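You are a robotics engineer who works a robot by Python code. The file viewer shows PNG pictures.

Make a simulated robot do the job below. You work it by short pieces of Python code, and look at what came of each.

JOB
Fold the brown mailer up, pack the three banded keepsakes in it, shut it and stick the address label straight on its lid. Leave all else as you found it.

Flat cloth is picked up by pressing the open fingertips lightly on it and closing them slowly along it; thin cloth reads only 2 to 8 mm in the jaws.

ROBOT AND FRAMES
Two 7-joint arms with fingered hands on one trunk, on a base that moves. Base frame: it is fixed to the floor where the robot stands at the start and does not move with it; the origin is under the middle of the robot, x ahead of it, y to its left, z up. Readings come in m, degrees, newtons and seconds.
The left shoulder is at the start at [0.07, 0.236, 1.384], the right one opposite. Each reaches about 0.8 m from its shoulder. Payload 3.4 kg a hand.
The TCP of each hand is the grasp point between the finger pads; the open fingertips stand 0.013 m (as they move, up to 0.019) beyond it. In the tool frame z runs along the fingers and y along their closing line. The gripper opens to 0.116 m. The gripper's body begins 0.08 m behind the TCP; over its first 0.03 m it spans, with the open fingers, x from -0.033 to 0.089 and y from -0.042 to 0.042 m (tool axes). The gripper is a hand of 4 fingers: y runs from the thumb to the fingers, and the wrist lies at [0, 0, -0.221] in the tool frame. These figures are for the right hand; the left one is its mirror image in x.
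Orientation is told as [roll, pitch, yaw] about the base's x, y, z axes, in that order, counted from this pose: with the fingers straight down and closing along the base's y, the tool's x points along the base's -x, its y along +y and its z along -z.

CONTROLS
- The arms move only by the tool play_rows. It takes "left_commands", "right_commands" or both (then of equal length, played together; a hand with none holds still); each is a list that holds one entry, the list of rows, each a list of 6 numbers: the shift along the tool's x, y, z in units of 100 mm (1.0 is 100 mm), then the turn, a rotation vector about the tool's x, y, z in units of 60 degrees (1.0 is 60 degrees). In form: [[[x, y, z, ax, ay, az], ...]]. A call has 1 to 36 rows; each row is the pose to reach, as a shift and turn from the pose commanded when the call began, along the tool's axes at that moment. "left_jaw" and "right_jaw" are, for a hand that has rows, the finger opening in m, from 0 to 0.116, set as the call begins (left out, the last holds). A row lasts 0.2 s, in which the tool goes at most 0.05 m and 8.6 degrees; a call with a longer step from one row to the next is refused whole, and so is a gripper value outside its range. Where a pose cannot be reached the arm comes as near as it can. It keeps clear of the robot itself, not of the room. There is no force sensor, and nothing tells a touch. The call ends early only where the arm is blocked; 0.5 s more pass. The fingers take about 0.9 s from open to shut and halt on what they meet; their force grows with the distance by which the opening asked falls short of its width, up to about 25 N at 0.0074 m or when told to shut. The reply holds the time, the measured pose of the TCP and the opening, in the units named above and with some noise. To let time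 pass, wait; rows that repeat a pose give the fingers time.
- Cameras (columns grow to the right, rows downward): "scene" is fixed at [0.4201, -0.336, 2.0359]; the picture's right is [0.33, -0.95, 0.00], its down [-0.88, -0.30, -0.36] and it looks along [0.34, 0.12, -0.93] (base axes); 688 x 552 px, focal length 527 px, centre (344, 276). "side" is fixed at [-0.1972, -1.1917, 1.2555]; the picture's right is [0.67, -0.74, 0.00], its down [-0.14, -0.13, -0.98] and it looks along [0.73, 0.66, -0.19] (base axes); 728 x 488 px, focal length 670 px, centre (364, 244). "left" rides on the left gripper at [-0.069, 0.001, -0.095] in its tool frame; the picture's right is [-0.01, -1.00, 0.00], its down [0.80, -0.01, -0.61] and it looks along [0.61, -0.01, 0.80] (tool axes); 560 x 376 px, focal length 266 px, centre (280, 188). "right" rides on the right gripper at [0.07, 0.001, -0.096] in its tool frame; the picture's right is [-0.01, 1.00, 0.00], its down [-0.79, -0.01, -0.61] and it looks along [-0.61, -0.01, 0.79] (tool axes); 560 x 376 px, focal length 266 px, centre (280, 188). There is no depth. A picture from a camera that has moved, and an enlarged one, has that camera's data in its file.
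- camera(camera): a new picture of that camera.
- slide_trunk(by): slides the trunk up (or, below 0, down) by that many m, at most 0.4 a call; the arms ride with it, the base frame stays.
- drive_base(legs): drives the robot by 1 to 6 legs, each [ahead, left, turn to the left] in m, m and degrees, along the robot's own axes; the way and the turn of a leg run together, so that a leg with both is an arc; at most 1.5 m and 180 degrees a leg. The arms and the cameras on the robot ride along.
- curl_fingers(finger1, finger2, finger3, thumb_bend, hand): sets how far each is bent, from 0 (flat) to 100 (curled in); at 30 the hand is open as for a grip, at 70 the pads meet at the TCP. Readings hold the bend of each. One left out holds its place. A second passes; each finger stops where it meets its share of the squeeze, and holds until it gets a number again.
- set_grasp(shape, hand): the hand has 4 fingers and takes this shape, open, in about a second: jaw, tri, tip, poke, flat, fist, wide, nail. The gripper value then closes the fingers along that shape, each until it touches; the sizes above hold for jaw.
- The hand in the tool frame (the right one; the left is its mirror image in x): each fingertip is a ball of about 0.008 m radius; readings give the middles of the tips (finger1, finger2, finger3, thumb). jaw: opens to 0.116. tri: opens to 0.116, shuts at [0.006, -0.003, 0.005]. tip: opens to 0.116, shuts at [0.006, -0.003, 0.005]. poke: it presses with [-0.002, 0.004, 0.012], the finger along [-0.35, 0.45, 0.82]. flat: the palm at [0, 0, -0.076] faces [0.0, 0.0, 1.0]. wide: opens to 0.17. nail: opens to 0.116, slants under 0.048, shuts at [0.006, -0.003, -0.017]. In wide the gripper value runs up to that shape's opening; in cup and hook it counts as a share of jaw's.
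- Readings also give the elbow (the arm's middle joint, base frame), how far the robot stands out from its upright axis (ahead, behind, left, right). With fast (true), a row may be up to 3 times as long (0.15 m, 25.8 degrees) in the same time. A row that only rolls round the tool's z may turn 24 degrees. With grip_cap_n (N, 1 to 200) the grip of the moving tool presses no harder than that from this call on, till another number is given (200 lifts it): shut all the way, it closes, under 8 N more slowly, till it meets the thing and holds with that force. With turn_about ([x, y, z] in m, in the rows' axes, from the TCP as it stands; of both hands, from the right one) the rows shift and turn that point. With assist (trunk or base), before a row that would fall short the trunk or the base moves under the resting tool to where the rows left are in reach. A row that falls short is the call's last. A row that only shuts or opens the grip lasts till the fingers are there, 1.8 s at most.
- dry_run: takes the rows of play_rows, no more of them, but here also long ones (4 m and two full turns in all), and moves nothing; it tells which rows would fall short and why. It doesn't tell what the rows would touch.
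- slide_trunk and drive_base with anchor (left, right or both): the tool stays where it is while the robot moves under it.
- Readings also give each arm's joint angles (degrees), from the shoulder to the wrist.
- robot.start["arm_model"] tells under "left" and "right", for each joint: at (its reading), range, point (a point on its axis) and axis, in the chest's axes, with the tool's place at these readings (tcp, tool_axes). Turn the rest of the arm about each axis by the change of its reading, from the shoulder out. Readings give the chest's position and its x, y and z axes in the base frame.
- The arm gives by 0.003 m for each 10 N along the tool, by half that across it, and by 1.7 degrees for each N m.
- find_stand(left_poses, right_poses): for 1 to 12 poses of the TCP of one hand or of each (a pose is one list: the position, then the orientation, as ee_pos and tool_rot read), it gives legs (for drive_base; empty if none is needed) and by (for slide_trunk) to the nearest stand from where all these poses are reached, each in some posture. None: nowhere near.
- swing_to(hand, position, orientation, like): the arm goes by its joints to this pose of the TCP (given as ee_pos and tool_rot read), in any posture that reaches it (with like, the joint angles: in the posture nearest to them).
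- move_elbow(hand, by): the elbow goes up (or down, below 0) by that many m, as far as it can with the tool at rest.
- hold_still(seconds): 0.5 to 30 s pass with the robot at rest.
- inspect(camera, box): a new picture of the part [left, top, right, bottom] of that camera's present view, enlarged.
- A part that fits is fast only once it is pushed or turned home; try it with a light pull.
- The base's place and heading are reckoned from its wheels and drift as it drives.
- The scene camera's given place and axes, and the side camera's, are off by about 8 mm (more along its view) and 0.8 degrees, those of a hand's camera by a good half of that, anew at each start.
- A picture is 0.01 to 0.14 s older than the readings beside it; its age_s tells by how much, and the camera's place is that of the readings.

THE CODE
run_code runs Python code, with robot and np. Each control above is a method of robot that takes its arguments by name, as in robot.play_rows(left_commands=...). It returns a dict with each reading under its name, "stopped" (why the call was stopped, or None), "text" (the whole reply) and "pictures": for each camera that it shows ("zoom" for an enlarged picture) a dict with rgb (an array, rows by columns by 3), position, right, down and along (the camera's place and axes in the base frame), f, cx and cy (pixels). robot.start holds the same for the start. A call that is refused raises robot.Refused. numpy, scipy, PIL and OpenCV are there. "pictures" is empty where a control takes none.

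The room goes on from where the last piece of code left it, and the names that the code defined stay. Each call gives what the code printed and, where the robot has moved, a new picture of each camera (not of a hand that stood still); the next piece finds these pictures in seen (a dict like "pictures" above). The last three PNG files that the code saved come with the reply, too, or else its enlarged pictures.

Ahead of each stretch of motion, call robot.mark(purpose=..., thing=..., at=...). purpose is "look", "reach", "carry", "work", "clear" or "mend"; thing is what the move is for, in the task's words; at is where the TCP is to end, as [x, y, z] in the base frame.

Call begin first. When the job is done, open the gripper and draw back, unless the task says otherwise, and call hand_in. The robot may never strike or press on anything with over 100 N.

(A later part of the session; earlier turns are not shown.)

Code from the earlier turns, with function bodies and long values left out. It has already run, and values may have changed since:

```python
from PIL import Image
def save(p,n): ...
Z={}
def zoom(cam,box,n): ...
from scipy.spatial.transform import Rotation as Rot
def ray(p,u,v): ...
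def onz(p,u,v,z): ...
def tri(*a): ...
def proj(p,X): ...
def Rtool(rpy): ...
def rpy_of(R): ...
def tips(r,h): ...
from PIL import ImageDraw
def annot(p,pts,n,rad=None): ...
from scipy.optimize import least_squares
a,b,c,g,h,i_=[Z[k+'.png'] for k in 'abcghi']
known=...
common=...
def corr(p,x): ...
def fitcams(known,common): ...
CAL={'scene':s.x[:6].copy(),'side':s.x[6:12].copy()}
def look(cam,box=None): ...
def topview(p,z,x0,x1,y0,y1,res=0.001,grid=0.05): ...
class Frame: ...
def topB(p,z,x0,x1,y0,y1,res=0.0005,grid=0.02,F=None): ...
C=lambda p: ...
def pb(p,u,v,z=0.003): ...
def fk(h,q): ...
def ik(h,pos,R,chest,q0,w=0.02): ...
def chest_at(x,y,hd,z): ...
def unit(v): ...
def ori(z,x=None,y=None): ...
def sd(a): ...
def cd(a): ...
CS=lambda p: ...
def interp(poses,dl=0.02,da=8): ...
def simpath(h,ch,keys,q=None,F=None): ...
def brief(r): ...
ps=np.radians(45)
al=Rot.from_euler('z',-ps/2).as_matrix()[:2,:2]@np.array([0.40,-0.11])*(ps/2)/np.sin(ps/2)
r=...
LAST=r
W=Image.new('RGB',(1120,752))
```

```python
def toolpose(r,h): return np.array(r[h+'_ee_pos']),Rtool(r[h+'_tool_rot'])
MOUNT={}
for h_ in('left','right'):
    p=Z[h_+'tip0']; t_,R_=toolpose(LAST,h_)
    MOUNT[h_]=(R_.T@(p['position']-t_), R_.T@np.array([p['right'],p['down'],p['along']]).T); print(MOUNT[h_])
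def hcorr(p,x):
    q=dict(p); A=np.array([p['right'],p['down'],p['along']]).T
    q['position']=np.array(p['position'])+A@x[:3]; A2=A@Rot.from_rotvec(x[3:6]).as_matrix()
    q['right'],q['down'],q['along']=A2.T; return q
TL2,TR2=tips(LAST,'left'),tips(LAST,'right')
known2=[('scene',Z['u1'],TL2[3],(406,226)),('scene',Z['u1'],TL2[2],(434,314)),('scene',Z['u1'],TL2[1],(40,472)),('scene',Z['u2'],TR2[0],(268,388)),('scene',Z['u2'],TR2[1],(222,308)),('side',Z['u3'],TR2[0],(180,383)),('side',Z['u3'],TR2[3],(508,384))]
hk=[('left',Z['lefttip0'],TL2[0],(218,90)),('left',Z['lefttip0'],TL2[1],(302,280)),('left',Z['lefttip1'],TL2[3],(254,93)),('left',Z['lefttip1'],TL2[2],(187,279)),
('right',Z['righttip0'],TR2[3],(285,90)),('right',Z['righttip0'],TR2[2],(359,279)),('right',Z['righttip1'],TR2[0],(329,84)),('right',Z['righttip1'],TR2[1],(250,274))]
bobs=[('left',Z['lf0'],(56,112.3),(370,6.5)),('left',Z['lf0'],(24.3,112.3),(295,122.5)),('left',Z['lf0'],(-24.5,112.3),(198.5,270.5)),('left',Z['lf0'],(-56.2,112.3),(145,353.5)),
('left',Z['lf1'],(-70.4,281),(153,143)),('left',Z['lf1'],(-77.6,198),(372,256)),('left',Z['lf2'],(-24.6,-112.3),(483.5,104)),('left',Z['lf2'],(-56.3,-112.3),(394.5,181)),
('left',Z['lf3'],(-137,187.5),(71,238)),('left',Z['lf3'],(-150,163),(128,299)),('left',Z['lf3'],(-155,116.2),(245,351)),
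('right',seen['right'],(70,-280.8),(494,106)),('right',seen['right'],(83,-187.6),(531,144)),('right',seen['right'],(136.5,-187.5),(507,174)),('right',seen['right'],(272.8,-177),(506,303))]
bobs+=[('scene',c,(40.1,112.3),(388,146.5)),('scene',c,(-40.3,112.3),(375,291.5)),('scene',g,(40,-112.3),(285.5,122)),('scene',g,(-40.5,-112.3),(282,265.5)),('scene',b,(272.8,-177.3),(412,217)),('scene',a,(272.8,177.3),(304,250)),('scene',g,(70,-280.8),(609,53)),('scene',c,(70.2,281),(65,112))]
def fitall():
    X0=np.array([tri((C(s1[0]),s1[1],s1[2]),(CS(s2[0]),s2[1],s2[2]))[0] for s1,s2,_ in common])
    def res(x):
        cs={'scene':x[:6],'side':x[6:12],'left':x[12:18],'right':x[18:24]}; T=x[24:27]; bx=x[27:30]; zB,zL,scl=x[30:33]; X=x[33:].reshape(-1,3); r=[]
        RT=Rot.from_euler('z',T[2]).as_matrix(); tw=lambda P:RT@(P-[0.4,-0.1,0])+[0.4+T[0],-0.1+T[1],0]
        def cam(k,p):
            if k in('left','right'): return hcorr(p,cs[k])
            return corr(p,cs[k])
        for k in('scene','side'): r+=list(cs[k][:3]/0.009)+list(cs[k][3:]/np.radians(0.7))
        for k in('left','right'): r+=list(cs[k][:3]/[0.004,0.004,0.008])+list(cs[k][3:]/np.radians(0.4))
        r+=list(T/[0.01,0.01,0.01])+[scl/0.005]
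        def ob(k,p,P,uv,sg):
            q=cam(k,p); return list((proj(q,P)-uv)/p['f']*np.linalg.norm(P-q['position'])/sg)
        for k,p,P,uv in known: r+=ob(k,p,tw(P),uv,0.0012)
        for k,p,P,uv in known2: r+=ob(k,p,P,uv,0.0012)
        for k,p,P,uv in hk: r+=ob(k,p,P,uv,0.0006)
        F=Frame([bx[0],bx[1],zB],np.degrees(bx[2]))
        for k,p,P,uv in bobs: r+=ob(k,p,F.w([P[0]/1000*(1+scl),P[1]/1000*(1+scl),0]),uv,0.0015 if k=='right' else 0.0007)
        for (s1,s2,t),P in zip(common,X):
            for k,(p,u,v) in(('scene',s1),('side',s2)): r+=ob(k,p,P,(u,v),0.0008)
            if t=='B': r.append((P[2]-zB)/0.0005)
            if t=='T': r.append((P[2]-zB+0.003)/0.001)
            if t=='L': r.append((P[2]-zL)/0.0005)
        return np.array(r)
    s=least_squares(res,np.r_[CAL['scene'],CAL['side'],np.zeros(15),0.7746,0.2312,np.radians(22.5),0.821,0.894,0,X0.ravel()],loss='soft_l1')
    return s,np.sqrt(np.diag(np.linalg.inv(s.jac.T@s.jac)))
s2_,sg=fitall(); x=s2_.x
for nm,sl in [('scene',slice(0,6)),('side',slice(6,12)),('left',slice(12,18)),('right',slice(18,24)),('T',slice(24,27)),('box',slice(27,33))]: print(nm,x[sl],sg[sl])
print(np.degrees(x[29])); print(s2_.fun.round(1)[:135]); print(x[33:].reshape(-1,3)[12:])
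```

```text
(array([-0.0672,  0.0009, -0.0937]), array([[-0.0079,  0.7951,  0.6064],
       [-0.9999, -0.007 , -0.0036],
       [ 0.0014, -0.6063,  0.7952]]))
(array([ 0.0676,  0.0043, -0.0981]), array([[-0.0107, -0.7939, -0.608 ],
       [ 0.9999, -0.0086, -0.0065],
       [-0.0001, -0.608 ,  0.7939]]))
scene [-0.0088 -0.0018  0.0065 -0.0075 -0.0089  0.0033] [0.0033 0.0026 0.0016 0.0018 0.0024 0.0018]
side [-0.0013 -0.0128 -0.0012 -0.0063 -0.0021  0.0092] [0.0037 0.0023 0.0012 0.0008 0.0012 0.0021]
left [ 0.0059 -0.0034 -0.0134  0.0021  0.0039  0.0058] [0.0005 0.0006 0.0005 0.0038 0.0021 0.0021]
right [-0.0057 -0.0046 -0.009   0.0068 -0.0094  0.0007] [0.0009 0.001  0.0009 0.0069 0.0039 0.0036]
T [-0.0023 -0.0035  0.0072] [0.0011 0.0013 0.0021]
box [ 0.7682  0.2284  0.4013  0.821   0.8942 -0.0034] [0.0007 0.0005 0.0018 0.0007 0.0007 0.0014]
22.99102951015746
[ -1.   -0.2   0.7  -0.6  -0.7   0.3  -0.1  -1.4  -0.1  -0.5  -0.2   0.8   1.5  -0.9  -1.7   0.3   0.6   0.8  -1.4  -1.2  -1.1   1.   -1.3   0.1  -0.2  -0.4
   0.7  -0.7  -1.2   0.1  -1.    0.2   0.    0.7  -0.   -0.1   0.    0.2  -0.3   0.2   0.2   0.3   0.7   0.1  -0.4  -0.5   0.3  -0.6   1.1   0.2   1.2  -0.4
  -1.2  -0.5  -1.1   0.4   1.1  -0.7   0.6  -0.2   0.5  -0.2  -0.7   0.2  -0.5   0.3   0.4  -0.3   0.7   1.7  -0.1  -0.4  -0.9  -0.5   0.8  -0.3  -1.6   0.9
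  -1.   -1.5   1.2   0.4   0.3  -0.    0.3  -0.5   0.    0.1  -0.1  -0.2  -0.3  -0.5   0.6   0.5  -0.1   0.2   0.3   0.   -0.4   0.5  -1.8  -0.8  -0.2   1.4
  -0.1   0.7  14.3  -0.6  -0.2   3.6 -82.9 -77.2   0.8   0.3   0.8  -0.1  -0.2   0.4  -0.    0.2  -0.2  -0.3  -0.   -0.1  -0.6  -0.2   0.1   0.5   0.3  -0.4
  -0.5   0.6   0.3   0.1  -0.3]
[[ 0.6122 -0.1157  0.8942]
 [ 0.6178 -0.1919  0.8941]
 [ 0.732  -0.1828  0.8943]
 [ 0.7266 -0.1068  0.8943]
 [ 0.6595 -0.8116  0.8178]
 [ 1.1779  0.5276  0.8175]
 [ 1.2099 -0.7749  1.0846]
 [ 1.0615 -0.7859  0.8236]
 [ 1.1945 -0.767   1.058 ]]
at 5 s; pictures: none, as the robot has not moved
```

```python
for h_ in('left','right'):
    for r_,p in [(robot.start,robot.start['pictures'][h_]),(LAST,seen[h_]),(LAST,robot.camera(camera=h_)['pictures'][h_]),(LAST,robot.camera(camera=h_)['pictures'][h_])]:
        t_,R_=toolpose(r_,h_); print(h_,R_.T@(p['position']-t_),p['position'],p['along'])
rr=robot.camera(camera='right'); print({k:v for k,v in rr.items() if k!='pictures'})
bobs=[o for k,o in enumerate(bobs) if k not in(13,14)]
s2_,sg=fitall(); x=s2_.x
for nm,sl in [('scene',slice(0,6)),('side',slice(6,12)),('left',slice(12,18)),('right',slice(18,24)),('T',slice(24,27)),('box',slice(27,33))]: print(nm,x[sl],sg[sl])
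print(np.degrees(x[29])); print(s2_.fun.round(1)[:130])
```

```text
left [-0.0674 -0.0003 -0.093 ] [0.5891 0.2278 1.2111] [-0.6085 -0.0053 -0.7936]
left [-0.0672  0.0009 -0.0937] [0.6647 0.4653 1.1028] [-0.43   -0.4296 -0.7941]
left [-0.0672  0.0009 -0.0937] [0.6647 0.4653 1.1028] [-0.43   -0.4296 -0.7941]
left [-0.0672  0.0009 -0.0937] [0.6647 0.4653 1.1028] [-0.43   -0.4296 -0.7941]
right [ 0.0683  0.0028 -0.0968] [ 0.354  -0.5287  1.2191] [ 0.6047 -0.0053 -0.7964]
right [ 0.0676  0.0043 -0.0981] [ 1.0329 -0.2363  1.1105] [ 0.4326  0.4253 -0.795 ]
right [ 0.0676  0.0043 -0.0981] [ 1.0329 -0.2363  1.1105] [ 0.4326  0.4253 -0.795 ]
right [ 0.0676  0.0043 -0.0981] [ 1.0329 -0.2363  1.1105] [ 0.4326  0.4253 -0.795 ]
{'stopped': None, 'text': 'taken', 'taken': ''}
scene [-0.0093 -0.0017  0.0064 -0.0076 -0.0092  0.003 ] [0.0033 0.0026 0.0016 0.0018 0.0024 0.0018]
side [-0.0018 -0.0127 -0.0011 -0.0064 -0.002   0.0089] [0.0037 0.0024 0.0012 0.0008 0.0012 0.0021]
left [ 0.0059 -0.0033 -0.0134  0.0034  0.0039  0.0059] [0.0005 0.0006 0.0006 0.0039 0.002  0.0021]
right [-0.0084 -0.0059 -0.0092 -0.003   0.0067 -0.0022] [0.0017 0.0009 0.0009 0.0058 0.0096 0.0035]
T [-0.0024 -0.0035  0.0069] [0.0011 0.0013 0.0021]
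box [ 0.7684  0.2285  0.401   0.8209  0.8941 -0.0032] [0.0007 0.0005 0.0018 0.0007 0.0007 0.0015]
22.978410596015962
[-1.  -0.2  0.7 -0.6 -0.8  0.2 -0.2 -1.4 -0.1 -0.5 -0.2  0.7  1.5 -0.8 -1.7  0.5  0.6  0.8 -2.1 -1.5 -1.1 -0.4  1.  -0.3 -0.2 -0.3  0.7 -0.6 -1.2  0.  -1.
  0.2  0.   0.7  0.  -0.1  0.   0.2 -0.3  0.2  0.2  0.3  0.7  0.1 -0.4 -0.6  0.2 -0.6  1.1  0.1  1.1 -0.5 -1.2 -0.4 -1.1  0.5  1.1 -0.6  0.5 -0.2  0.5 -0.2
 -0.8  0.2 -0.6  0.2  0.5 -0.3  0.7  1.8 -0.1 -0.4 -0.8 -0.4  1.4 -0.7 -1.5  0.5 -0.8 -0.4  0.5  0.4  0.2 -0.   0.3 -0.6 -0.   0.1 -0.1 -0.3 -0.3 -0.6  0.6
  0.4 -0.1  0.2  0.3  0.1 -0.4  0.4 -1.8 -0.8 -0.2  1.4 -4.2  0.8  7.3 -0.7  0.8  0.2  0.8 -0.2 -0.2  0.3  0.   0.2 -0.1 -0.2 -0.  -0.1 -0.6 -0.2  0.1  0.4
  0.3 -0.4 -0.5  0.6  0.3  0.1]
at 5 s; pictures: none, as the robot has not moved
```

```python
bobs=[o for o in bobs if o[0]!='right']
s2_,sg=fitall(); x=s2_.x
CAL={'scene':x[:6].copy(),'side':x[6:12].copy()}; HC={'left':x[12:18].copy(),'right':x[18:24].copy()}; print(HC,x[24:33])
ZT=0.818; B=Frame([x[27],x[28],ZT],np.degrees(x[29]))
def look(cam,box=None):
    p=robot.camera(camera=cam)['pictures'][cam] if box is None else robot.inspect(camera=cam,box=box)['pictures']['zoom']
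    return corr(p,CAL[cam]) if cam in CAL else hcorr(p,HC[cam])
CMD={h_:toolpose(LAST,h_) for h_ in('left','right')}
def rows_of(h,poses):
    p0,Ra=CMD[h]
    return [[float(v) for v in np.r_[Ra.T@(p-p0)/0.1,Rot.from_matrix(Ra.T@R).as_rotvec()/np.radians(60)]] for p,R in poses]
def ang(Ra,Rb): return np.degrees(np.linalg.norm(Rot.from_matrix(Rb@Ra.T).as_rotvec()))
def lerp(a,b,t): return (a[0]+(b[0]-a[0])*t,Rot.from_rotvec(Rot.from_matrix(b[1]@a[1].T).as_rotvec()*t).as_matrix()@a[1])
def expand(keys,dl=0.035,da=8.0):
    # keys: {hand:[poses]} of equal length; dl may be a list per segment
    n=len(next(iter(keys.values()))); out={h:[] for h in keys}; prev={h:CMD[h] for h in keys}
    for k in range(n):
        d_=dl[k] if hasattr(dl,'__len__') else dl
        m=int(max([1]+[max(np.ceil(np.linalg.norm(keys[h][k][0]-prev[h][0])/d_-1e-6),np.ceil(ang(prev[h][1],keys[h][k][1])/da-1e-6)) for h in keys]))
        for h in keys:
            out[h]+=[lerp(prev[h],keys[h][k],j/m) for j in range(1,m+1)]; prev[h]=keys[h][k]
    return out
def dry(left=None,right=None,dl=0.035,da=8.0):
    keys={h:v for h,v in(('left',left),('right',right)) if v}; ex=expand(keys,dl,da); n=len(next(iter(ex.values())))
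    idx=range(n) if n<=36 else np.unique(np.linspace(0,n-1,36).round().astype(int))
    r=robot.dry_run(**{h+'_commands':[rows_of(h,[ex[h][i] for i in idx])] for h in ex}); print(n,'rows:',r['text']); return r
def status(r=None):
    r=r or LAST; print('t',r['t'],'stopped',r['stopped'])
    for h in('left','right'):
        p,R=toolpose(r,h); print(h,'B',(B.l(p)*1000).round(1),'err(B)',((p-CMD[h][0])@B.R*1000).round(1),'aerr',np.degrees(Rot.from_matrix(R@CMD[h][1].T).as_rotvec()@B.R).round(1),'open',r[h+'_opening'],'q',np.round(r[h+'_joint angles']).astype(int).tolist(),'elb',r[h+'_elbow'])
def move(left=None,right=None,dl=0.035,da=8.0,lj=None,rj=None,quiet=False,**kw):
    global LAST
    keys={h:v for h,v in(('left',left),('right',right)) if v}; ex=expand(keys,dl,da); n=len(next(iter(ex.values())))
    nc=int(np.ceil(n/36)); sz=int(np.ceil(n/nc))
    for s_ in range(0,n,sz):
        args={h+'_commands':[rows_of(h,ex[h][s_:s_+sz])] for h in ex}
        if s_==0:
            if lj is not None: args['left_jaw']=lj
            if rj is not None: args['right_jaw']=rj
        r=robot.play_rows(**args,**kw); LAST=r
        if r['stopped']:
            print('STOPPED',r['text'][:600])
            for h in ex: CMD[h]=toolpose(r,h)
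            status(r); raise RuntimeError('stopped')
        for h in ex: CMD[h]=ex[h][s_:s_+sz][-1]
    if not quiet: status(r)
    return r
def PB(P,R,off=(0,0,0),F=None):
    # pose in box frame (mm) such that tool point off (mm) is at P
    F=F or B; return (F.w((np.array(P,float)-R@np.array(off,float))/1000),F.R@R)
def mark(purpose,thing,pose): robot.mark(purpose=purpose,thing=thing,at=[round(float(v),4) for v in pose[0]])
def tipsB(h,r=None): return (B.l(tips(r or LAST,h))*1000).round(1)
DOWN=(0,0,-1)
B2=Frame(B.o+[-0.045,0,0],B.yaw)
RP=ori(DOWN,x=(0,-1,0))
def LH(ph): return ori((cd(ph),0,-sd(ph)),x=(0,-1,0))
Rk=[PB((18,-55,120),RP),PB((18,-55,30),RP)]
Lk=[PB((-180,90,110),LH(62),(0,30,10),B2),PB((-185,80,45),LH(52),(0,30,10),B2)]
r=dry(Lk,Rk); print([k for k in r])
```

```text
{'left': array([ 0.0059, -0.0033, -0.0134,  0.0029,  0.004 ,  0.0056]), 'right': array([-0.007 , -0.0059, -0.0092, -0.0027, -0.0019, -0.0014])} [-0.0023 -0.0035  0.0072  0.7684  0.2285  0.4014  0.8209  0.8941 -0.0032]
17 rows: left hand would fall short: row 14, 15, 16, 17 (row 14: joint 4 at its end (1 is at the shoulder); short by 0.011 m and 4.0 degrees; another posture of the arm reaches the last pose; with assist the robot looks for a place from which the rows are in reach)
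left fingertips at the last pose, as now bent (base frame): [[0.484, 0.234, 0.843], [0.499, 0.199, 0.843], [0.594, 0.24, 0.925], [0.58, 0.275, 0.925]]
right fingertips at the last pose, as now bent (base frame): [[0.751, 0.143, 0.844], [0.736, 0.178, 0.844], [0.858, 0.229, 0.844], [0.873, 0.194, 0.844]]
['stopped', 'text', 'left hand would fall short', 'left fingertips at the last pose, as now bent (base frame)', 'right fingertips at the last pose, as now bent (base frame)', 'pictures']
at 5 s; pictures: scene, side
```

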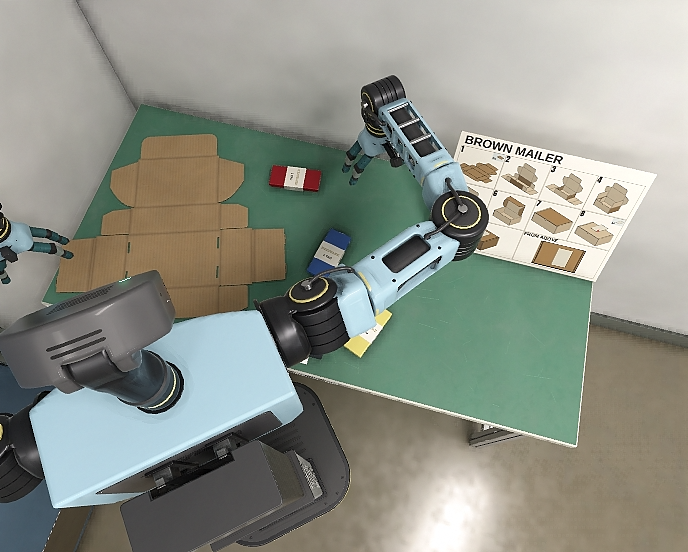

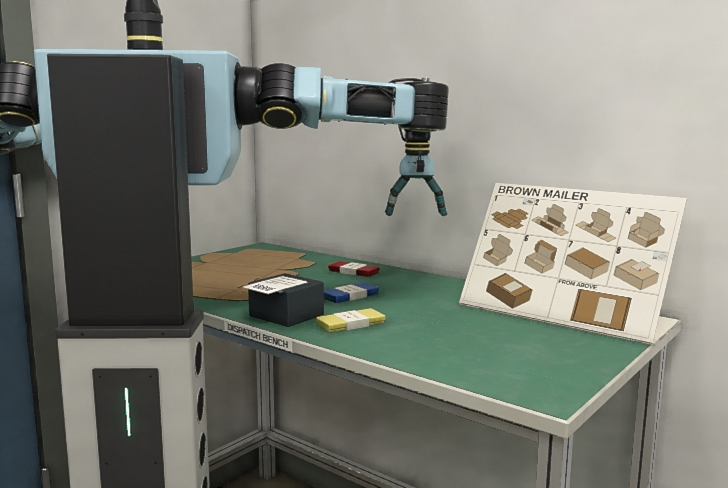

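```python
def wallpt(th,r,n,Y):  # front wall frame -> box frame, n = outward
    return (-76.3-r*cd(th)-n*sd(th),Y,1.5+r*sd(th)-n*cd(th))
def front_arc(ths,F,off=(0,30.5,10)):
    out=[]
    for th in ths:
        ph=min(88,52+th*36/80); a_=max(0,ph-8-th); r_=72-10*min(1,th/70); n_=1.5+8.5/cd(a_)+(79-r_)*np.tan(np.radians(a_))
        Y=80-30*min(1,max(0,th-30)/60)*0
        out.append(PB(wallpt(th,r_,n_,Y),LH(ph),off,F))
    return out
Lk=[PB((-170,90,100),LH(80),(0,30,10),B2),PB((-172,80,30),LH(66),(0,30,10),B2)]
L2=[PB((-176,80,-22),LH(54),(0,30.5,10),B2),PB((-149,80,-22),LH(52),(0,30.5,10),B2)]+front_arc(range(0,116,8),B2)
r=robot.dry_run(left_commands=[rows_of('left',expand({'left':Lk+L2},0.05,8.5)['left'][-36:])]); print(r['text'])
r=dry(Lk,Rk)
```

```text
left hand would fall short: row 12, 13, 14, 15, 16, 17 (row 12: joint 5 at its end (1 is at the shoulder); short by 0.01 m and 3.0 degrees; another posture of the arm reaches the last pose; with assist the robot looks for a place from which the rows are in reach)
left fingertips at the last pose, as now bent (base frame): [[0.593, 0.28, 0.883], [0.608, 0.245, 0.883], [0.729, 0.297, 0.888], [0.714, 0.332, 0.888]]
17 rows: every row is in reach
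left fingertips at the last pose, as now bent (base frame): [[0.493, 0.238, 0.836], [0.508, 0.203, 0.836], [0.618, 0.25, 0.89], [0.604, 0.285, 0.89]]
right fingertips at the last pose, as now bent (base frame): [[0.751, 0.143, 0.844], [0.736, 0.178, 0.844], [0.858, 0.229, 0.844], [0.873, 0.194, 0.844]]
at 5 s; pictures: scene, side
```

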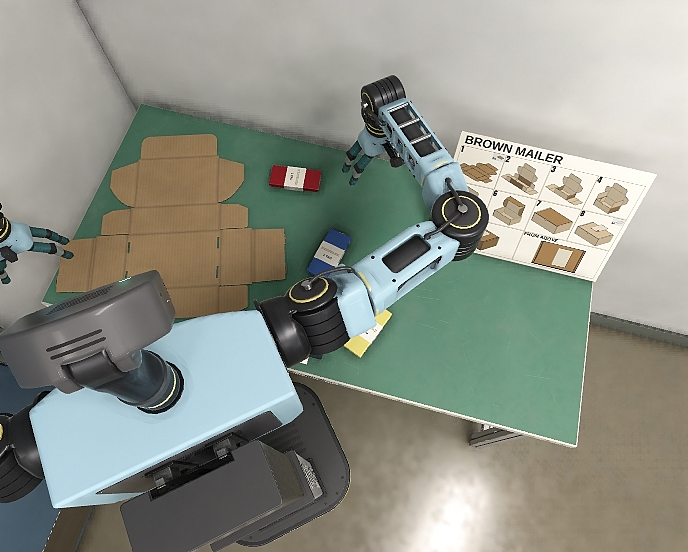

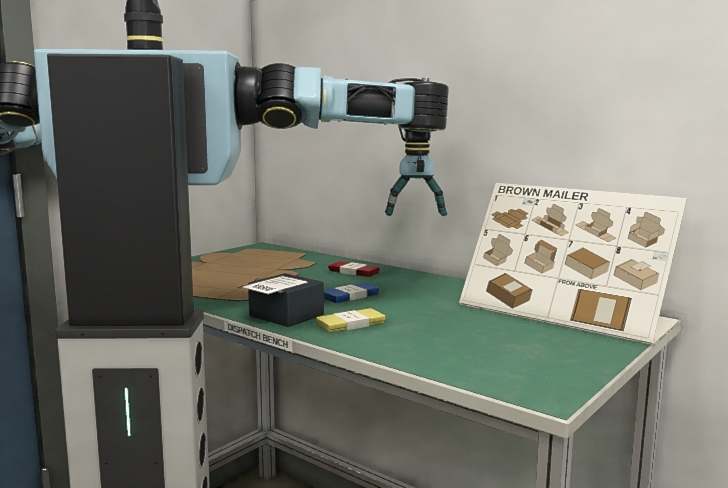

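```python
def bez(h,ctrl,n,start=None,ease=True):
    # smooth curve from the commanded pose by control poses to the last pose, n rows
    P=[start or CMD[h]]+list(ctrl); out=[]
    for k in range(1,n+1):
        t=k/n
        if ease: t=0.6*t+0.4*(3*t*t-2*t**3)
        Q=P
        while len(Q)>1: Q=[lerp(a_,b_,t) for a_,b_ in zip(Q[:-1],Q[1:])]
        out.append(Q[0])
    return out
def steps(h,path):
    P=[CMD[h]]+path; return round(max(np.linalg.norm(a_[0]-b_[0]) for a_,b_ in zip(P[:-1],P[1:])),4),round(max(ang(a_[1],b_[1]) for a_,b_ in zip(P[:-1],P[1:])),1)
def autobez(ctrl,dl=0.045,da=8.3,nmin=2):
    for n in range(nmin,80):
        out={h:bez(h,c_,n) for h,c_ in ctrl.items()}
        if all(steps(h,out[h])[0]<=dl and steps(h,out[h])[1]<=da for h in out): return out
def flow(left=None,right=None,dl=0.045,test=False,**kw):
    out=autobez({h:v for h,v in(('left',left),('right',right)) if v},dl)
    if test: return dry(out.get('left'),out.get('right'),0.05,8.55)
    return move(out.get('left'),out.get('right'),0.05,8.55,**kw)
def Rz(a_): return Rot.from_euler('z',a_,degrees=True).as_matrix()
def Ry(a_): return Rot.from_euler('y',a_,degrees=True).as_matrix()
def Rx(a_): return Rot.from_euler('x',a_,degrees=True).as_matrix()
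Lk=[PB((-170,100,130),Rz(-30)@LH(85),(0,30,10),B2),PB((-180,80,35),Rz(-10)@LH(70),(0,30,10),B2)]
Rk=[PB((30,-90,150),Rz(-15)@RP),PB((18,-55,32),RP)]
r=flow(Lk,Rk,test=True)
if 'every row' in r['text']:
    mark('reach','brown mailer',Rk[-1]); r=flow(Lk,Rk,lj=0.045,rj=0.03)
    print(tipsB('left'),tipsB('right'),r['left_fingertips'],r['right_fingertips'],r['left_bend'],r['right_bend'],r['chest position'])
```

```text
17 rows: every row is in reach
left fingertips at the last pose, as now bent (base frame): [[0.486, 0.241, 0.844], [0.495, 0.204, 0.844], [0.615, 0.232, 0.889], [0.607, 0.269, 0.889]]
right fingertips at the last pose, as now bent (base frame): [[0.751, 0.143, 0.846], [0.736, 0.178, 0.846], [0.858, 0.229, 0.846], [0.873, 0.194, 0.846]]
t 10.0 stopped None
left B [-197.1   93.8   52.6] err(B) [-0.1  0.5 -2.1] aerr [-0.  -0.2 -0.1] open 0.045 q [26, 60, -69, 131, -149, 67, 40] elb [0.1923, 0.3199, 1.1357]
right B [ 17.9 -53.3  33. ] err(B) [-0.1  1.7  1. ] aerr [-0.3  0.1 -0.3] open 0.0295 q [55, 18, -76, 74, -122, 82, 76] elb [0.8272, -0.1159, 1.1301]
[[-220.8  117.7   38.2]
 [-227.3   79.5   38.6]
 [-169.9   68.8   59.3]
 [-164.7  107.1   58.3]] [[ -5.1 -71.6  27.8]
 [ -4.4 -34.4  28.4]
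 [ 40.9 -34.4  27.8]
 [ 40.9 -72.9  28.5]] [[-0.0194, 0.0308, 0.004], [0.0194, 0.0304, 0.0037], [0.0198, -0.0315, 0.0045], [-0.0188, -0.0297, 0.0049]] [[0.0184, 0.0229, 0.0053], [-0.0188, 0.0224, 0.0045], [-0.0191, -0.0229, 0.0051], [0.0194, -0.0231, 0.0046]] [54.0, 54.0, 54.0, 55.0] [60.0, 60.0, 60.0, 60.0] [0.4112, -0.1109, 1.2768]
at 10 s; pictures: scene, right, left, side
```

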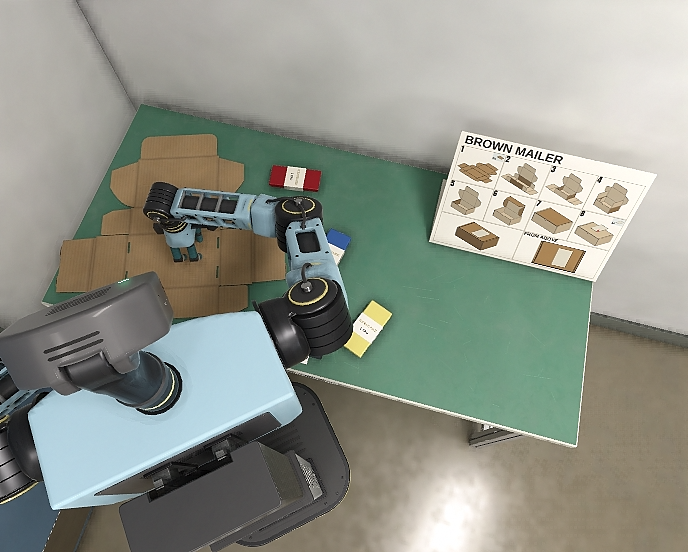

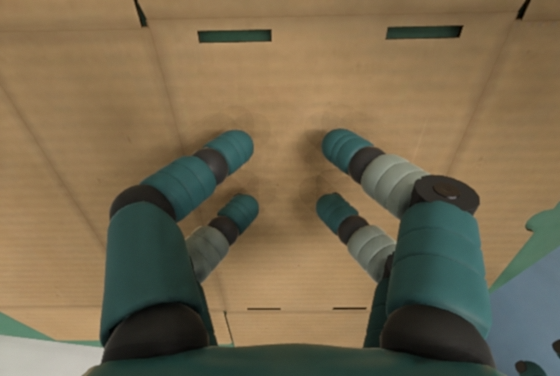

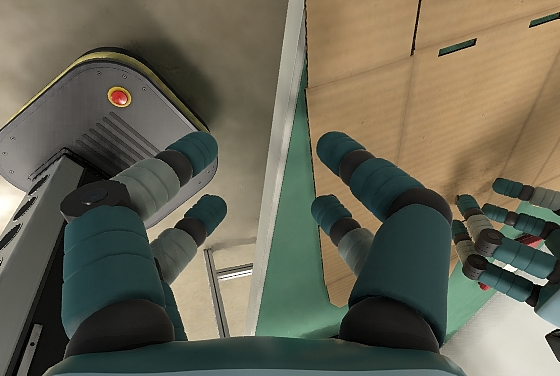

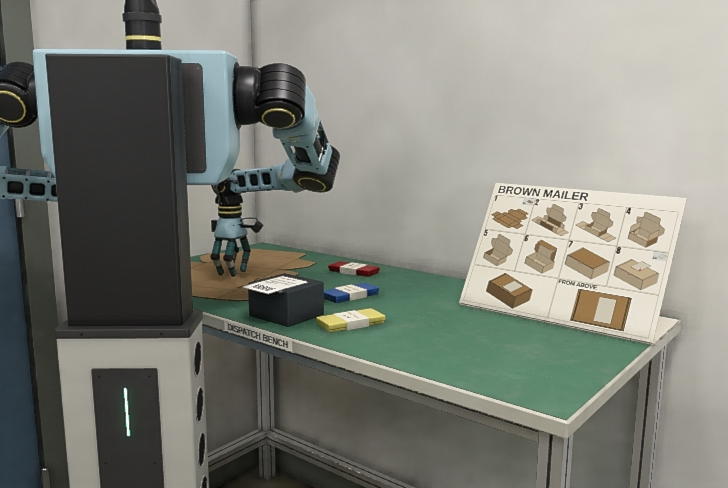

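```python
W=Image.new('RGB',(1120,1128))
for k,box in enumerate([[180,0,320,94],[360,0,500,94],[230,260,380,361],[195,115,385,243]]):
    p=robot.inspect(camera='right',box=box)['pictures']['zoom']; Z['rf%d'%k]=p; pc=hcorr(p,HC['right'])
    im=annot(pc,tips(LAST,'right'),'',0.008); dr=ImageDraw.Draw(im)
    for X in(-56.1,-24.4,24.4,56.1):
        for Y in(-112.1,112.1):
            u,v=proj(pc,B.w([X/1000,Y/1000,0.003])); dr.ellipse([u-2,v-2,u+2,v+2],outline=(0,255,255))
    W.paste(im,(560*(k%2),376*(k//2)))
for k,box in enumerate([[140,115,380,276],[400,0,560,107]]):
    p=robot.inspect(camera='left',box=box)['pictures']['zoom']; Z['lg%d'%k]=p; pc=hcorr(p,HC['left'])
    im=annot(pc,tips(LAST,'left'),'',0.008); dr=ImageDraw.Draw(im)
    for X in(-56.1,-24.4,24.4,56.1):
        for Y in(-112.1,112.1):
            u,v=proj(pc,B.w([X/1000,Y/1000,0.003])); dr.ellipse([u-2,v-2,u+2,v+2],outline=(0,255,255))
    W.paste(im,(560*k,752))
W.save('a.png')
```

```text
at 10 s; pictures: a.png
```

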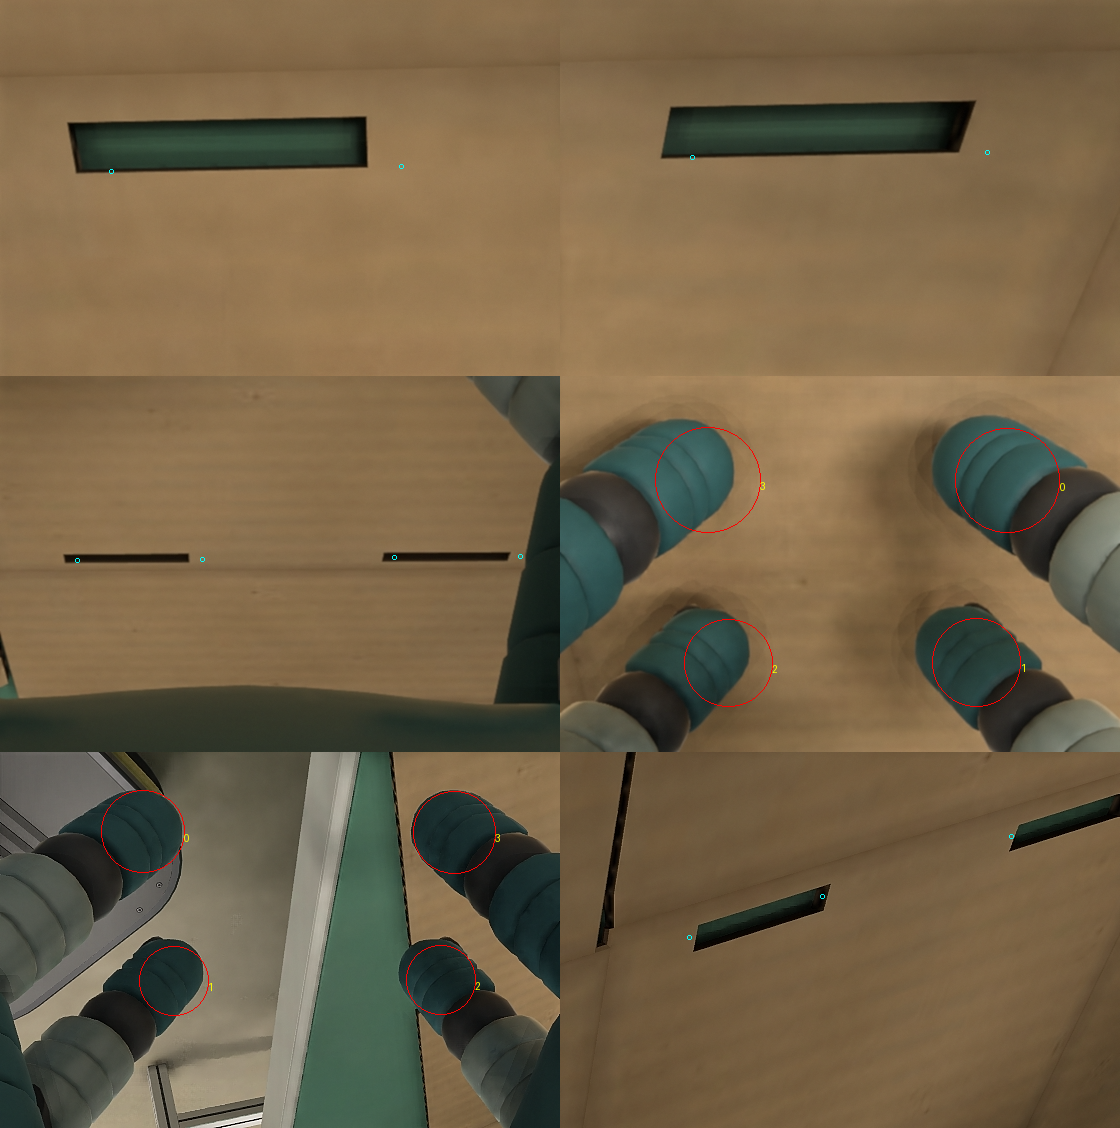

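```python
NOM={'left':np.array([-0.069,0.001,-0.095]),'right':np.array([0.07,0.001,-0.096])}
for h_,p in(('left',Z['lg0']),('right',Z['rf0'])):
    t_,R_=toolpose(LAST,h_); print(h_,'cam in tool (reading)',R_.T@(p['position']-t_),'(cmd)',CMD[h_][1].T@(p['position']-CMD[h_][0]))
    pf,Rf,_,_=fk(h_,LAST[h_+'_joint angles']); cR=np.array(LAST['chest axes']).T; print('  fk',np.array(LAST['chest position'])+cR@pf-t_)
# tips seen in the hand cameras: fit the mount in the tool frame
def fitmount(h,obs):
    def res(x):
        r=list(x[:3]/[0.005,0.005,0.009])+list(x[3:]/np.radians(0.4))
        for p,k,uv,ft in obs:
            q=dict(p); q['position']=NOM[h]; q['right'],q['down'],q['along']=MOUNT[h][1].T; q=hcorr(q,x)
            r+=list((proj(q,ft[k])-uv)/p['f']*0.12/0.0005)
        return r
    s=least_squares(res,np.zeros(6)); print(h,s.x,s.fun.round(1)); return s.x
fo={h_:np.array(robot.start[h_+'_fingertips']) for h_ in NOM}; fn={h_:np.array(LAST[h_+'_fingertips']) for h_ in NOM}
obsR=[(Z['righttip0'],3,(285,90),fo['right']),(Z['righttip0'],2,(359,279),fo['right']),(Z['righttip1'],0,(329,84),fo['right']),(Z['righttip1'],1,(250,274),fo['right']),
 (Z['rf3'],3,(121,96),fn['right']),(Z['rf3'],0,(426,92),fn['right']),(Z['rf3'],2,(145,274),fn['right']),(Z['rf3'],1,(400,273),fn['right'])]
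obsL=[(Z['lefttip0'],0,(218,90),fo['left']),(Z['lefttip0'],1,(302,280),fo['left']),(Z['lefttip1'],3,(254,93),fo['left']),(Z['lefttip1'],2,(187,279),fo['left']),
 (Z['lg0'],0,(142,79),fn['left']),(Z['lg0'],1,(168,221),fn['left']),(Z['lg0'],3,(453,79),fn['left']),(Z['lg0'],2,(434,222),fn['left'])]
HC={'left':fitmount('left',obsL),'right':fitmount('right',obsR)}
pc=[hcorr(Z['rf%d'%k],HC['right']) for k in range(3)]
for p,uvs in zip(pc,[[(72,147.5),(367,141.5)],[(106,132),(407,126)],[(65,182.5),(189,182),(384,181),(508,180.5)]]):
    print([(B.l(onz(p,*uv,ZT+0.003))*1000).round(1) for uv in uvs])
pl=hcorr(Z['lg1'],HC['left']); print([(B.l(onz(pl,*uv,ZT+0.003))*1000).round(1) for uv in[(135,186),(267,145),(454,85)]])
```

```text
left cam in tool (reading) [-0.0675  0.0021 -0.0938] (cmd) [-0.068   0.0031 -0.0919]
  fk [-0.0027 -0.0037  0.0012]
right cam in tool (reading) [ 0.0685  0.0004 -0.0966] (cmd) [ 0.0663  0.0007 -0.098 ]
  fk [-0.0014 -0.0024  0.001 ]
left [ 0.0055 -0.0032 -0.0113 -0.0043  0.0059  0.0012] [ 1.1 -0.6 -1.3 -0.6  0.8  0.2  0.8 -1.7  0.8  0.1  0.4 -0.5 -0.8 -0.8 -1.4 -0.8  0.4  2.1 -1.   0.2  1.   1.8]
right [-0.004  -0.003  -0.0091 -0.006  -0.0004 -0.0003] [-0.8 -0.6 -1.  -0.9 -0.1 -0.   1.  -0.8 -1.3  0.3 -0.2 -1.3  1.1 -0.1  0.7 -0.7 -1.   0.7  0.9  1.1 -1.4  1.1]
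[array([  57.2, -111.4,    3. ]), array([  25. , -111.4,    3. ])]
[array([ -24.7, -111.5,    3. ]), array([ -57.1, -111.6,    3. ])]
[array([ 56.7, 118.6,   3. ]), array([ 24.6, 119. ,   3. ]), array([-25.7, 119.3,   3. ]), array([-57.7, 119.6,   3. ])]
[array([-56.7, 110.2,   3. ]), array([-25.3, 110.2,   3. ]), array([ 22.3, 110.6,   3. ])]
at 10 s; pictures: none, as the robot has not moved
```

```python
mark('reach','brown mailer',PB((18,-55,13),RP))
r=move(right=[PB((18,-55,21),RP),PB((18,-55,13),RP)],dl=[0.012,0.004])
print(tipsB('right'),r['right_fingertips'],r['right_bend'])
```

```text
t 11.0 stopped None
left B [-199.5   93.7   53.1] err(B) [-2.5  0.4 -1.6] aerr [-0.  -0.2 -0.1] open 0.045 q [26, 60, -69, 131, -149, 67, 40] elb [0.1923, 0.3199, 1.1357]
right B [ 16.8 -52.8  18.9] err(B) [-1.2  2.2  5.9] aerr [ 0.   0.  -0.4] open 0.0305 q [54, 17, -77, 71, -123, 80, 75] elb [0.8208, -0.111, 1.1241]
[[ -6.2 -71.1  13.6]
 [ -5.5 -33.9  14.4]
 [ 39.8 -33.9  13.8]
 [ 39.8 -72.4  14.3]] [[0.0184, 0.0229, 0.0053], [-0.0188, 0.0224, 0.0045], [-0.0191, -0.0229, 0.0051], [0.0194, -0.0231, 0.0046]] [60.0, 60.0, 60.0, 59.0]
at 11 s; pictures: scene, right, side
```

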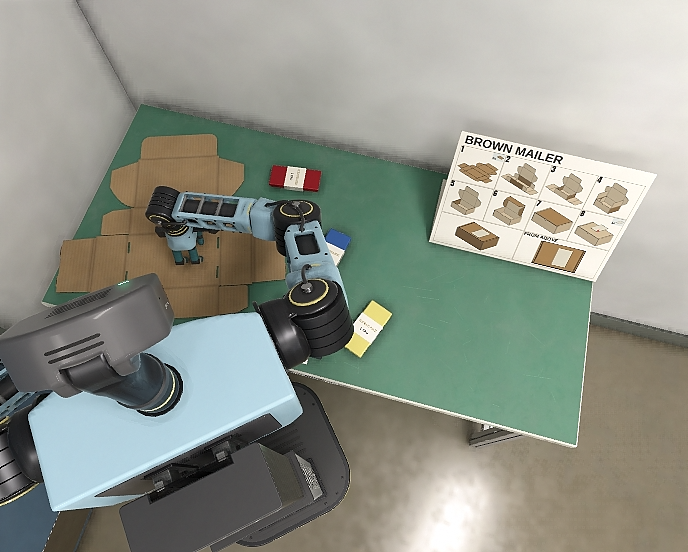

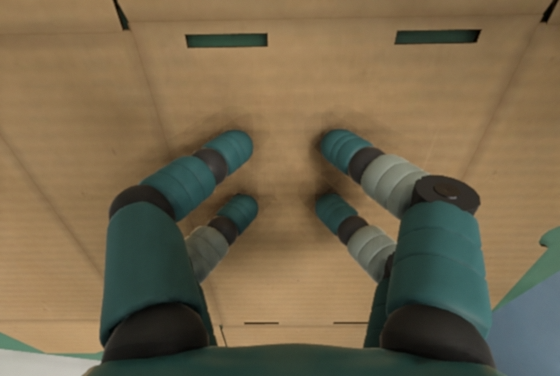

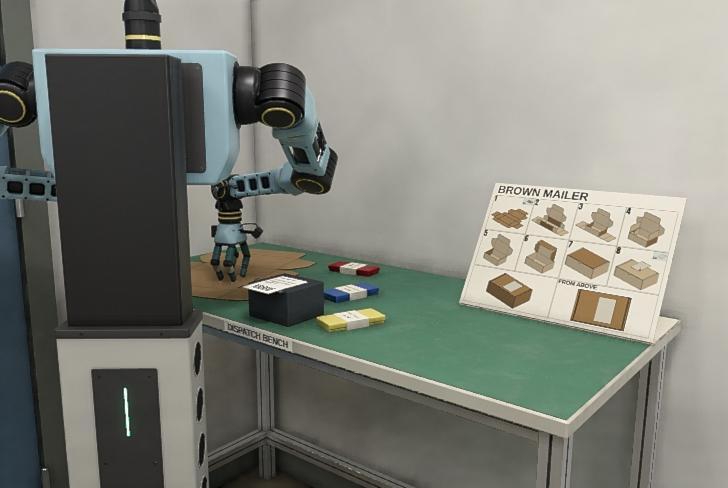

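```python
mark('work','brown mailer',PB((18,-55,15.5),RP,F=B2))
p0=PB((18,-55,15.5),RP); p1=PB((18,-55,15.5),RP,F=B2)
r=move(right=[lerp(p0,p1,t) for t in(0.08,0.25,0.5,0.75,0.93,1)],dl=0.02)
def overlay(p,F,lines,name=None,hands=()):
    im=Image.fromarray(np.asarray(p['rgb']).astype('uint8')); dr=ImageDraw.Draw(im)
    for L in lines:
        L=np.array(L,float); pts=[]
        for a_,b_ in zip(L[:-1],L[1:]):
            for t in np.linspace(0,1,12):
                X=F.w((a_+(b_-a_)*t)/1000)
                if (X-p['position'])@p['along']>0.02: pts.append(tuple(proj(p,X)))
        if len(pts)>1: dr.line(pts,fill=(0,255,255))
    for h in hands:
        for X in tips(LAST,h):
            dd=(X-p['position'])@p['along']
            if dd>0.02: u,v=proj(p,X); rr=0.008*p['f']/dd; dr.ellipse([u-rr,v-rr,u+rr,v+rr],outline=(255,0,0))
    if name: im.save(name)
    return im
def rect(x0,x1,y0,y1,z=3): return [(x0,y0,z),(x1,y0,z),(x1,y1,z),(x0,y1,z),(x0,y0,z)]
SLOTS=[rect(sx*24.4,sx*56.1,sy*109.8,sy*114.6) for sx in(1,-1) for sy in(1,-1)]
FLAT=SLOTS+[rect(-155,-76,-116,116),rect(76,155,-116,116),rect(155,303,-108,108),rect(-71,71,204,280),rect(-71,71,-204,-280)]
overlay(look('scene',[40,120,320,345]),B2,FLAT,'a.png',['right']); overlay(look('left'),B2,FLAT,'b.png',['left','right'])
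```

```text
t 12.7 stopped None
left B [-197.9   93.5   53.2] err(B) [-0.9  0.2 -1.5] aerr [-0.  -0.2 -0.1] open 0.045 q [27, 60, -69, 131, -149, 67, 40] elb [0.1923, 0.3199, 1.1357]
right B [-23.  -35.4  19.1] err(B) [0.4 2.  3.6] aerr [-0.1  0.  -0.4] open 0.0298 q [53, 16, -79, 77, -125, 82, 82] elb [0.8128, -0.1093, 1.1161]
at 13 s; pictures: scene, right, side, a.png, b.png
```

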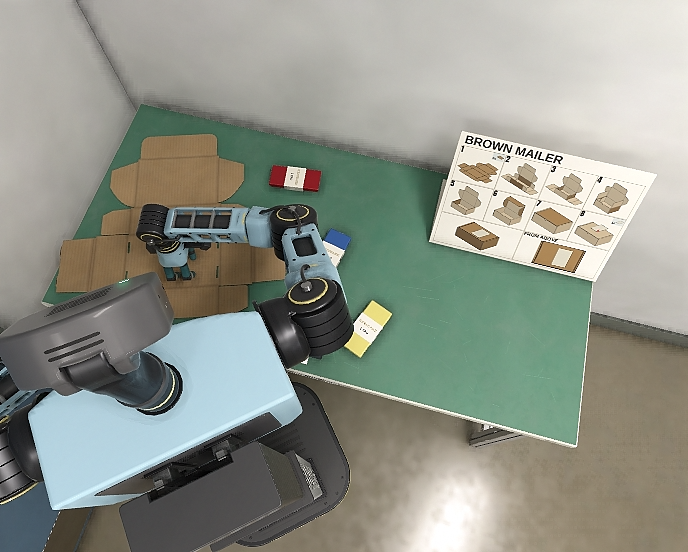

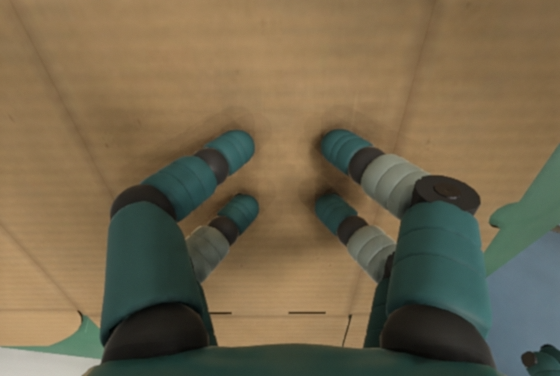

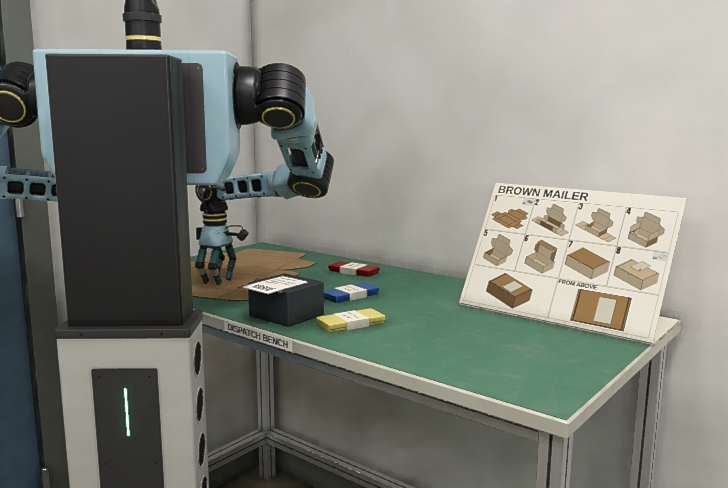

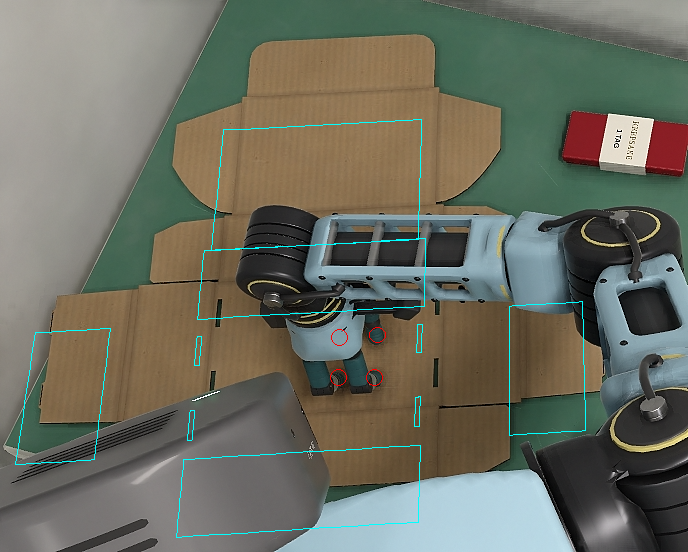

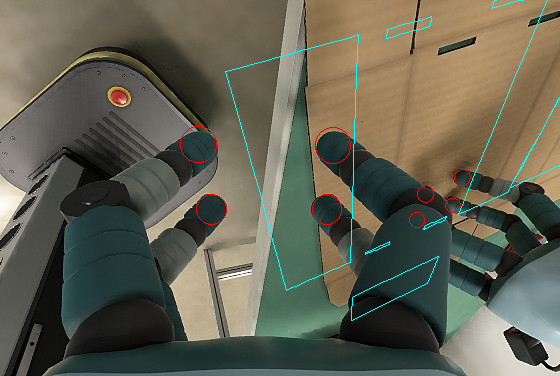

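```python
p=look('left',[435,160,525,220]); Z['nl']=p; overlay(p,B,[],None,[]).resize((1120,752),Image.BICUBIC).save('a.png')
print([proj(p,X)*2 for X in tips(LAST,'right')], p['f']*2, [np.linalg.norm(X-p['position']) for X in tips(LAST,'right')])
p=look('side',[185,240,260,290]); Z['ns']=p; overlay(p,B,[],'b.png',[])
print([proj(p,X) for X in tips(LAST,'right')], p['f'], [np.linalg.norm(X-p['position']) for X in tips(LAST,'right')])
p=look('right',[480,325,560,376]); save(p,'c.png')
```

```text
[array([-227.6253,  745.9907]), array([-118.458 ,  425.1295]), array([344.1319, 224.0703]), array([218.8255, 569.1304])] 3313.4 [np.float64(0.31526501432800885), np.float64(0.29068707599892424), np.float64(0.3185068507233003), np.float64(0.3427289447409839)]
[array([330.5273, 397.6214]), array([211.4076, 381.5918]), array([302.2194, 343.7546]), array([428.7737, 354.5803])] 6507.2 [np.float64(1.7139371681238553), np.float64(1.7344860076368973), np.float64(1.770963390752537), np.float64(1.750972042475472)]
at 13 s; pictures: a.png, b.png, c.png
```

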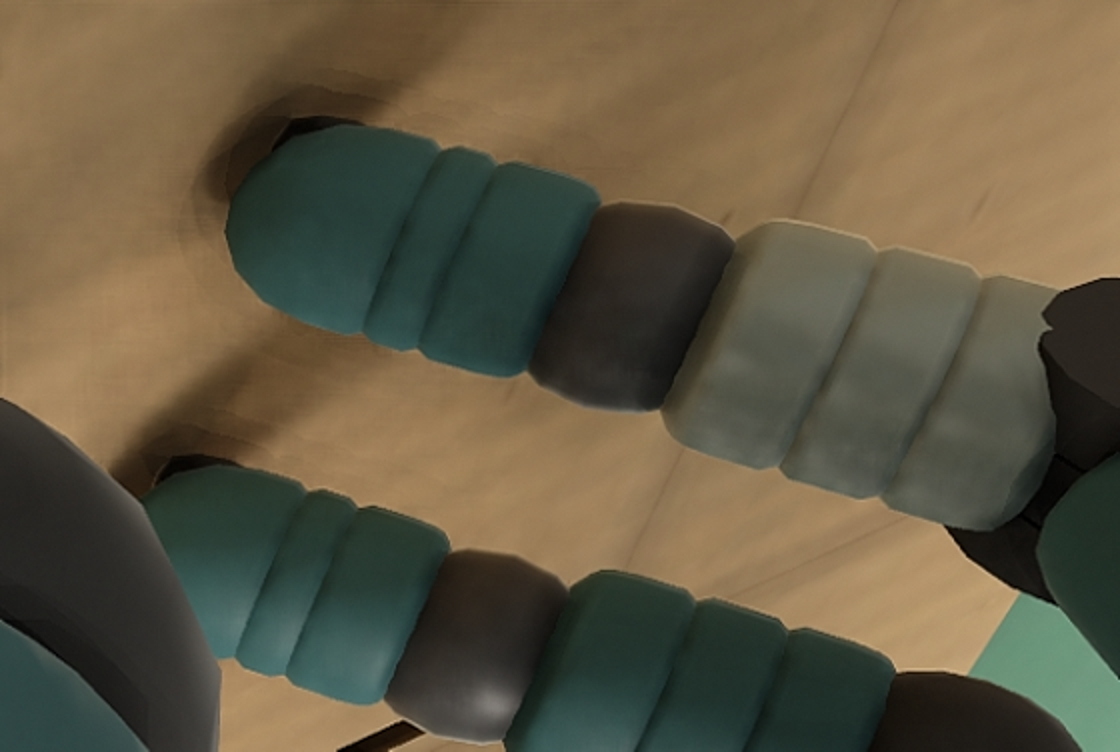

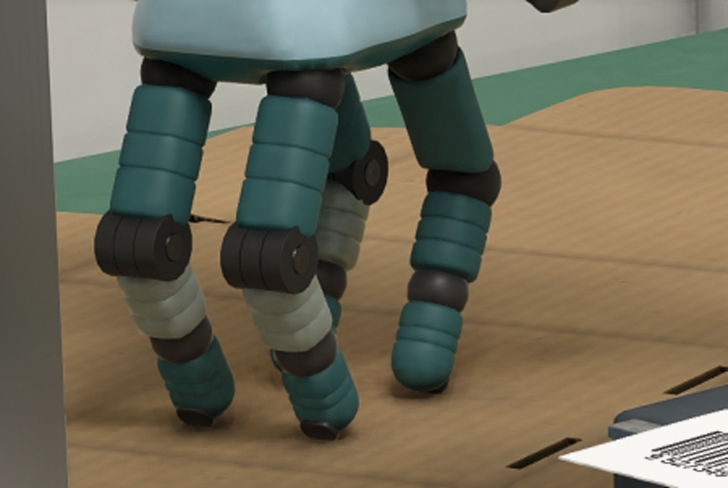

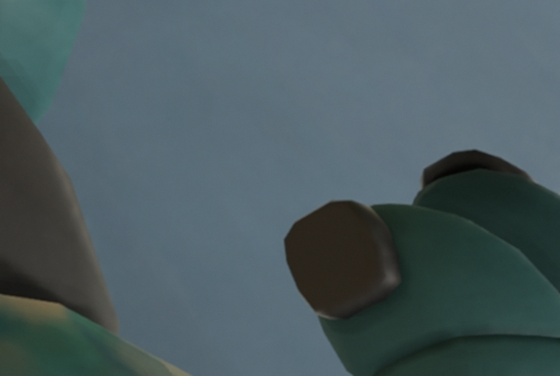

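```python
mark('mend','brown mailer',PB((25,-55,13),RP))
flow(right=[PB((-23,-37,45),RP),PB((25,-55,45),RP),PB((25,-55,24),RP)],dl=0.014,rj=0.116,quiet=True)
r=move(right=[PB((25,-55,13),RP)],dl=0.004)
print(tipsB('right'))
mark('work','brown mailer',PB((25,-55,13),RP,F=B2))
p0=PB((25,-55,13),RP); p1=PB((25,-55,13),RP,F=B2)
r=move(right=[lerp(p0,p1,t) for t in(0.08,0.25,0.5,0.75,0.93,1)],dl=0.02)
overlay(look('scene',[40,120,320,345]),B2,FLAT,'a.png',['right']); overlay(look('left'),B2,FLAT,'b.png',['left','right'])
```

```text
t 15.8 stopped None
left B [-198.3   93.8   53.1] err(B) [-1.3  0.5 -1.6] aerr [-0.  -0.2 -0.1] open 0.045 q [27, 60, -69, 131, -149, 67, 40] elb [0.1923, 0.3199, 1.1357]
right B [ 24.2 -54.4  17.3] err(B) [-0.8  0.6  4.3] aerr [-0.2  0.1 -0.3] open 0.1154 q [54, 17, -77, 69, -122, 80, 74] elb [0.8199, -0.1089, 1.1248]
[[-42.7 -72.8  12.6]
 [-42.  -35.3  12.7]
 [ 90.8 -35.9  13.2]
 [ 89.9 -74.1  13.4]]
t 17.7 stopped None
left B [-197.8   93.7   53.1] err(B) [-0.8  0.4 -1.6] aerr [-0.  -0.2 -0.1] open 0.045 q [27, 60, -69, 131, -149, 67, 40] elb [0.1923, 0.3199, 1.1357]
right B [-17.5 -34.1  17. ] err(B) [-1.1  3.3  4. ] aerr [-0.1  0.  -0.3] open 0.1151 q [53, 15, -79, 75, -125, 82, 81] elb [0.8107, -0.1068, 1.1181]
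at 18 s; pictures: scene, right, side, a.png, b.png
```

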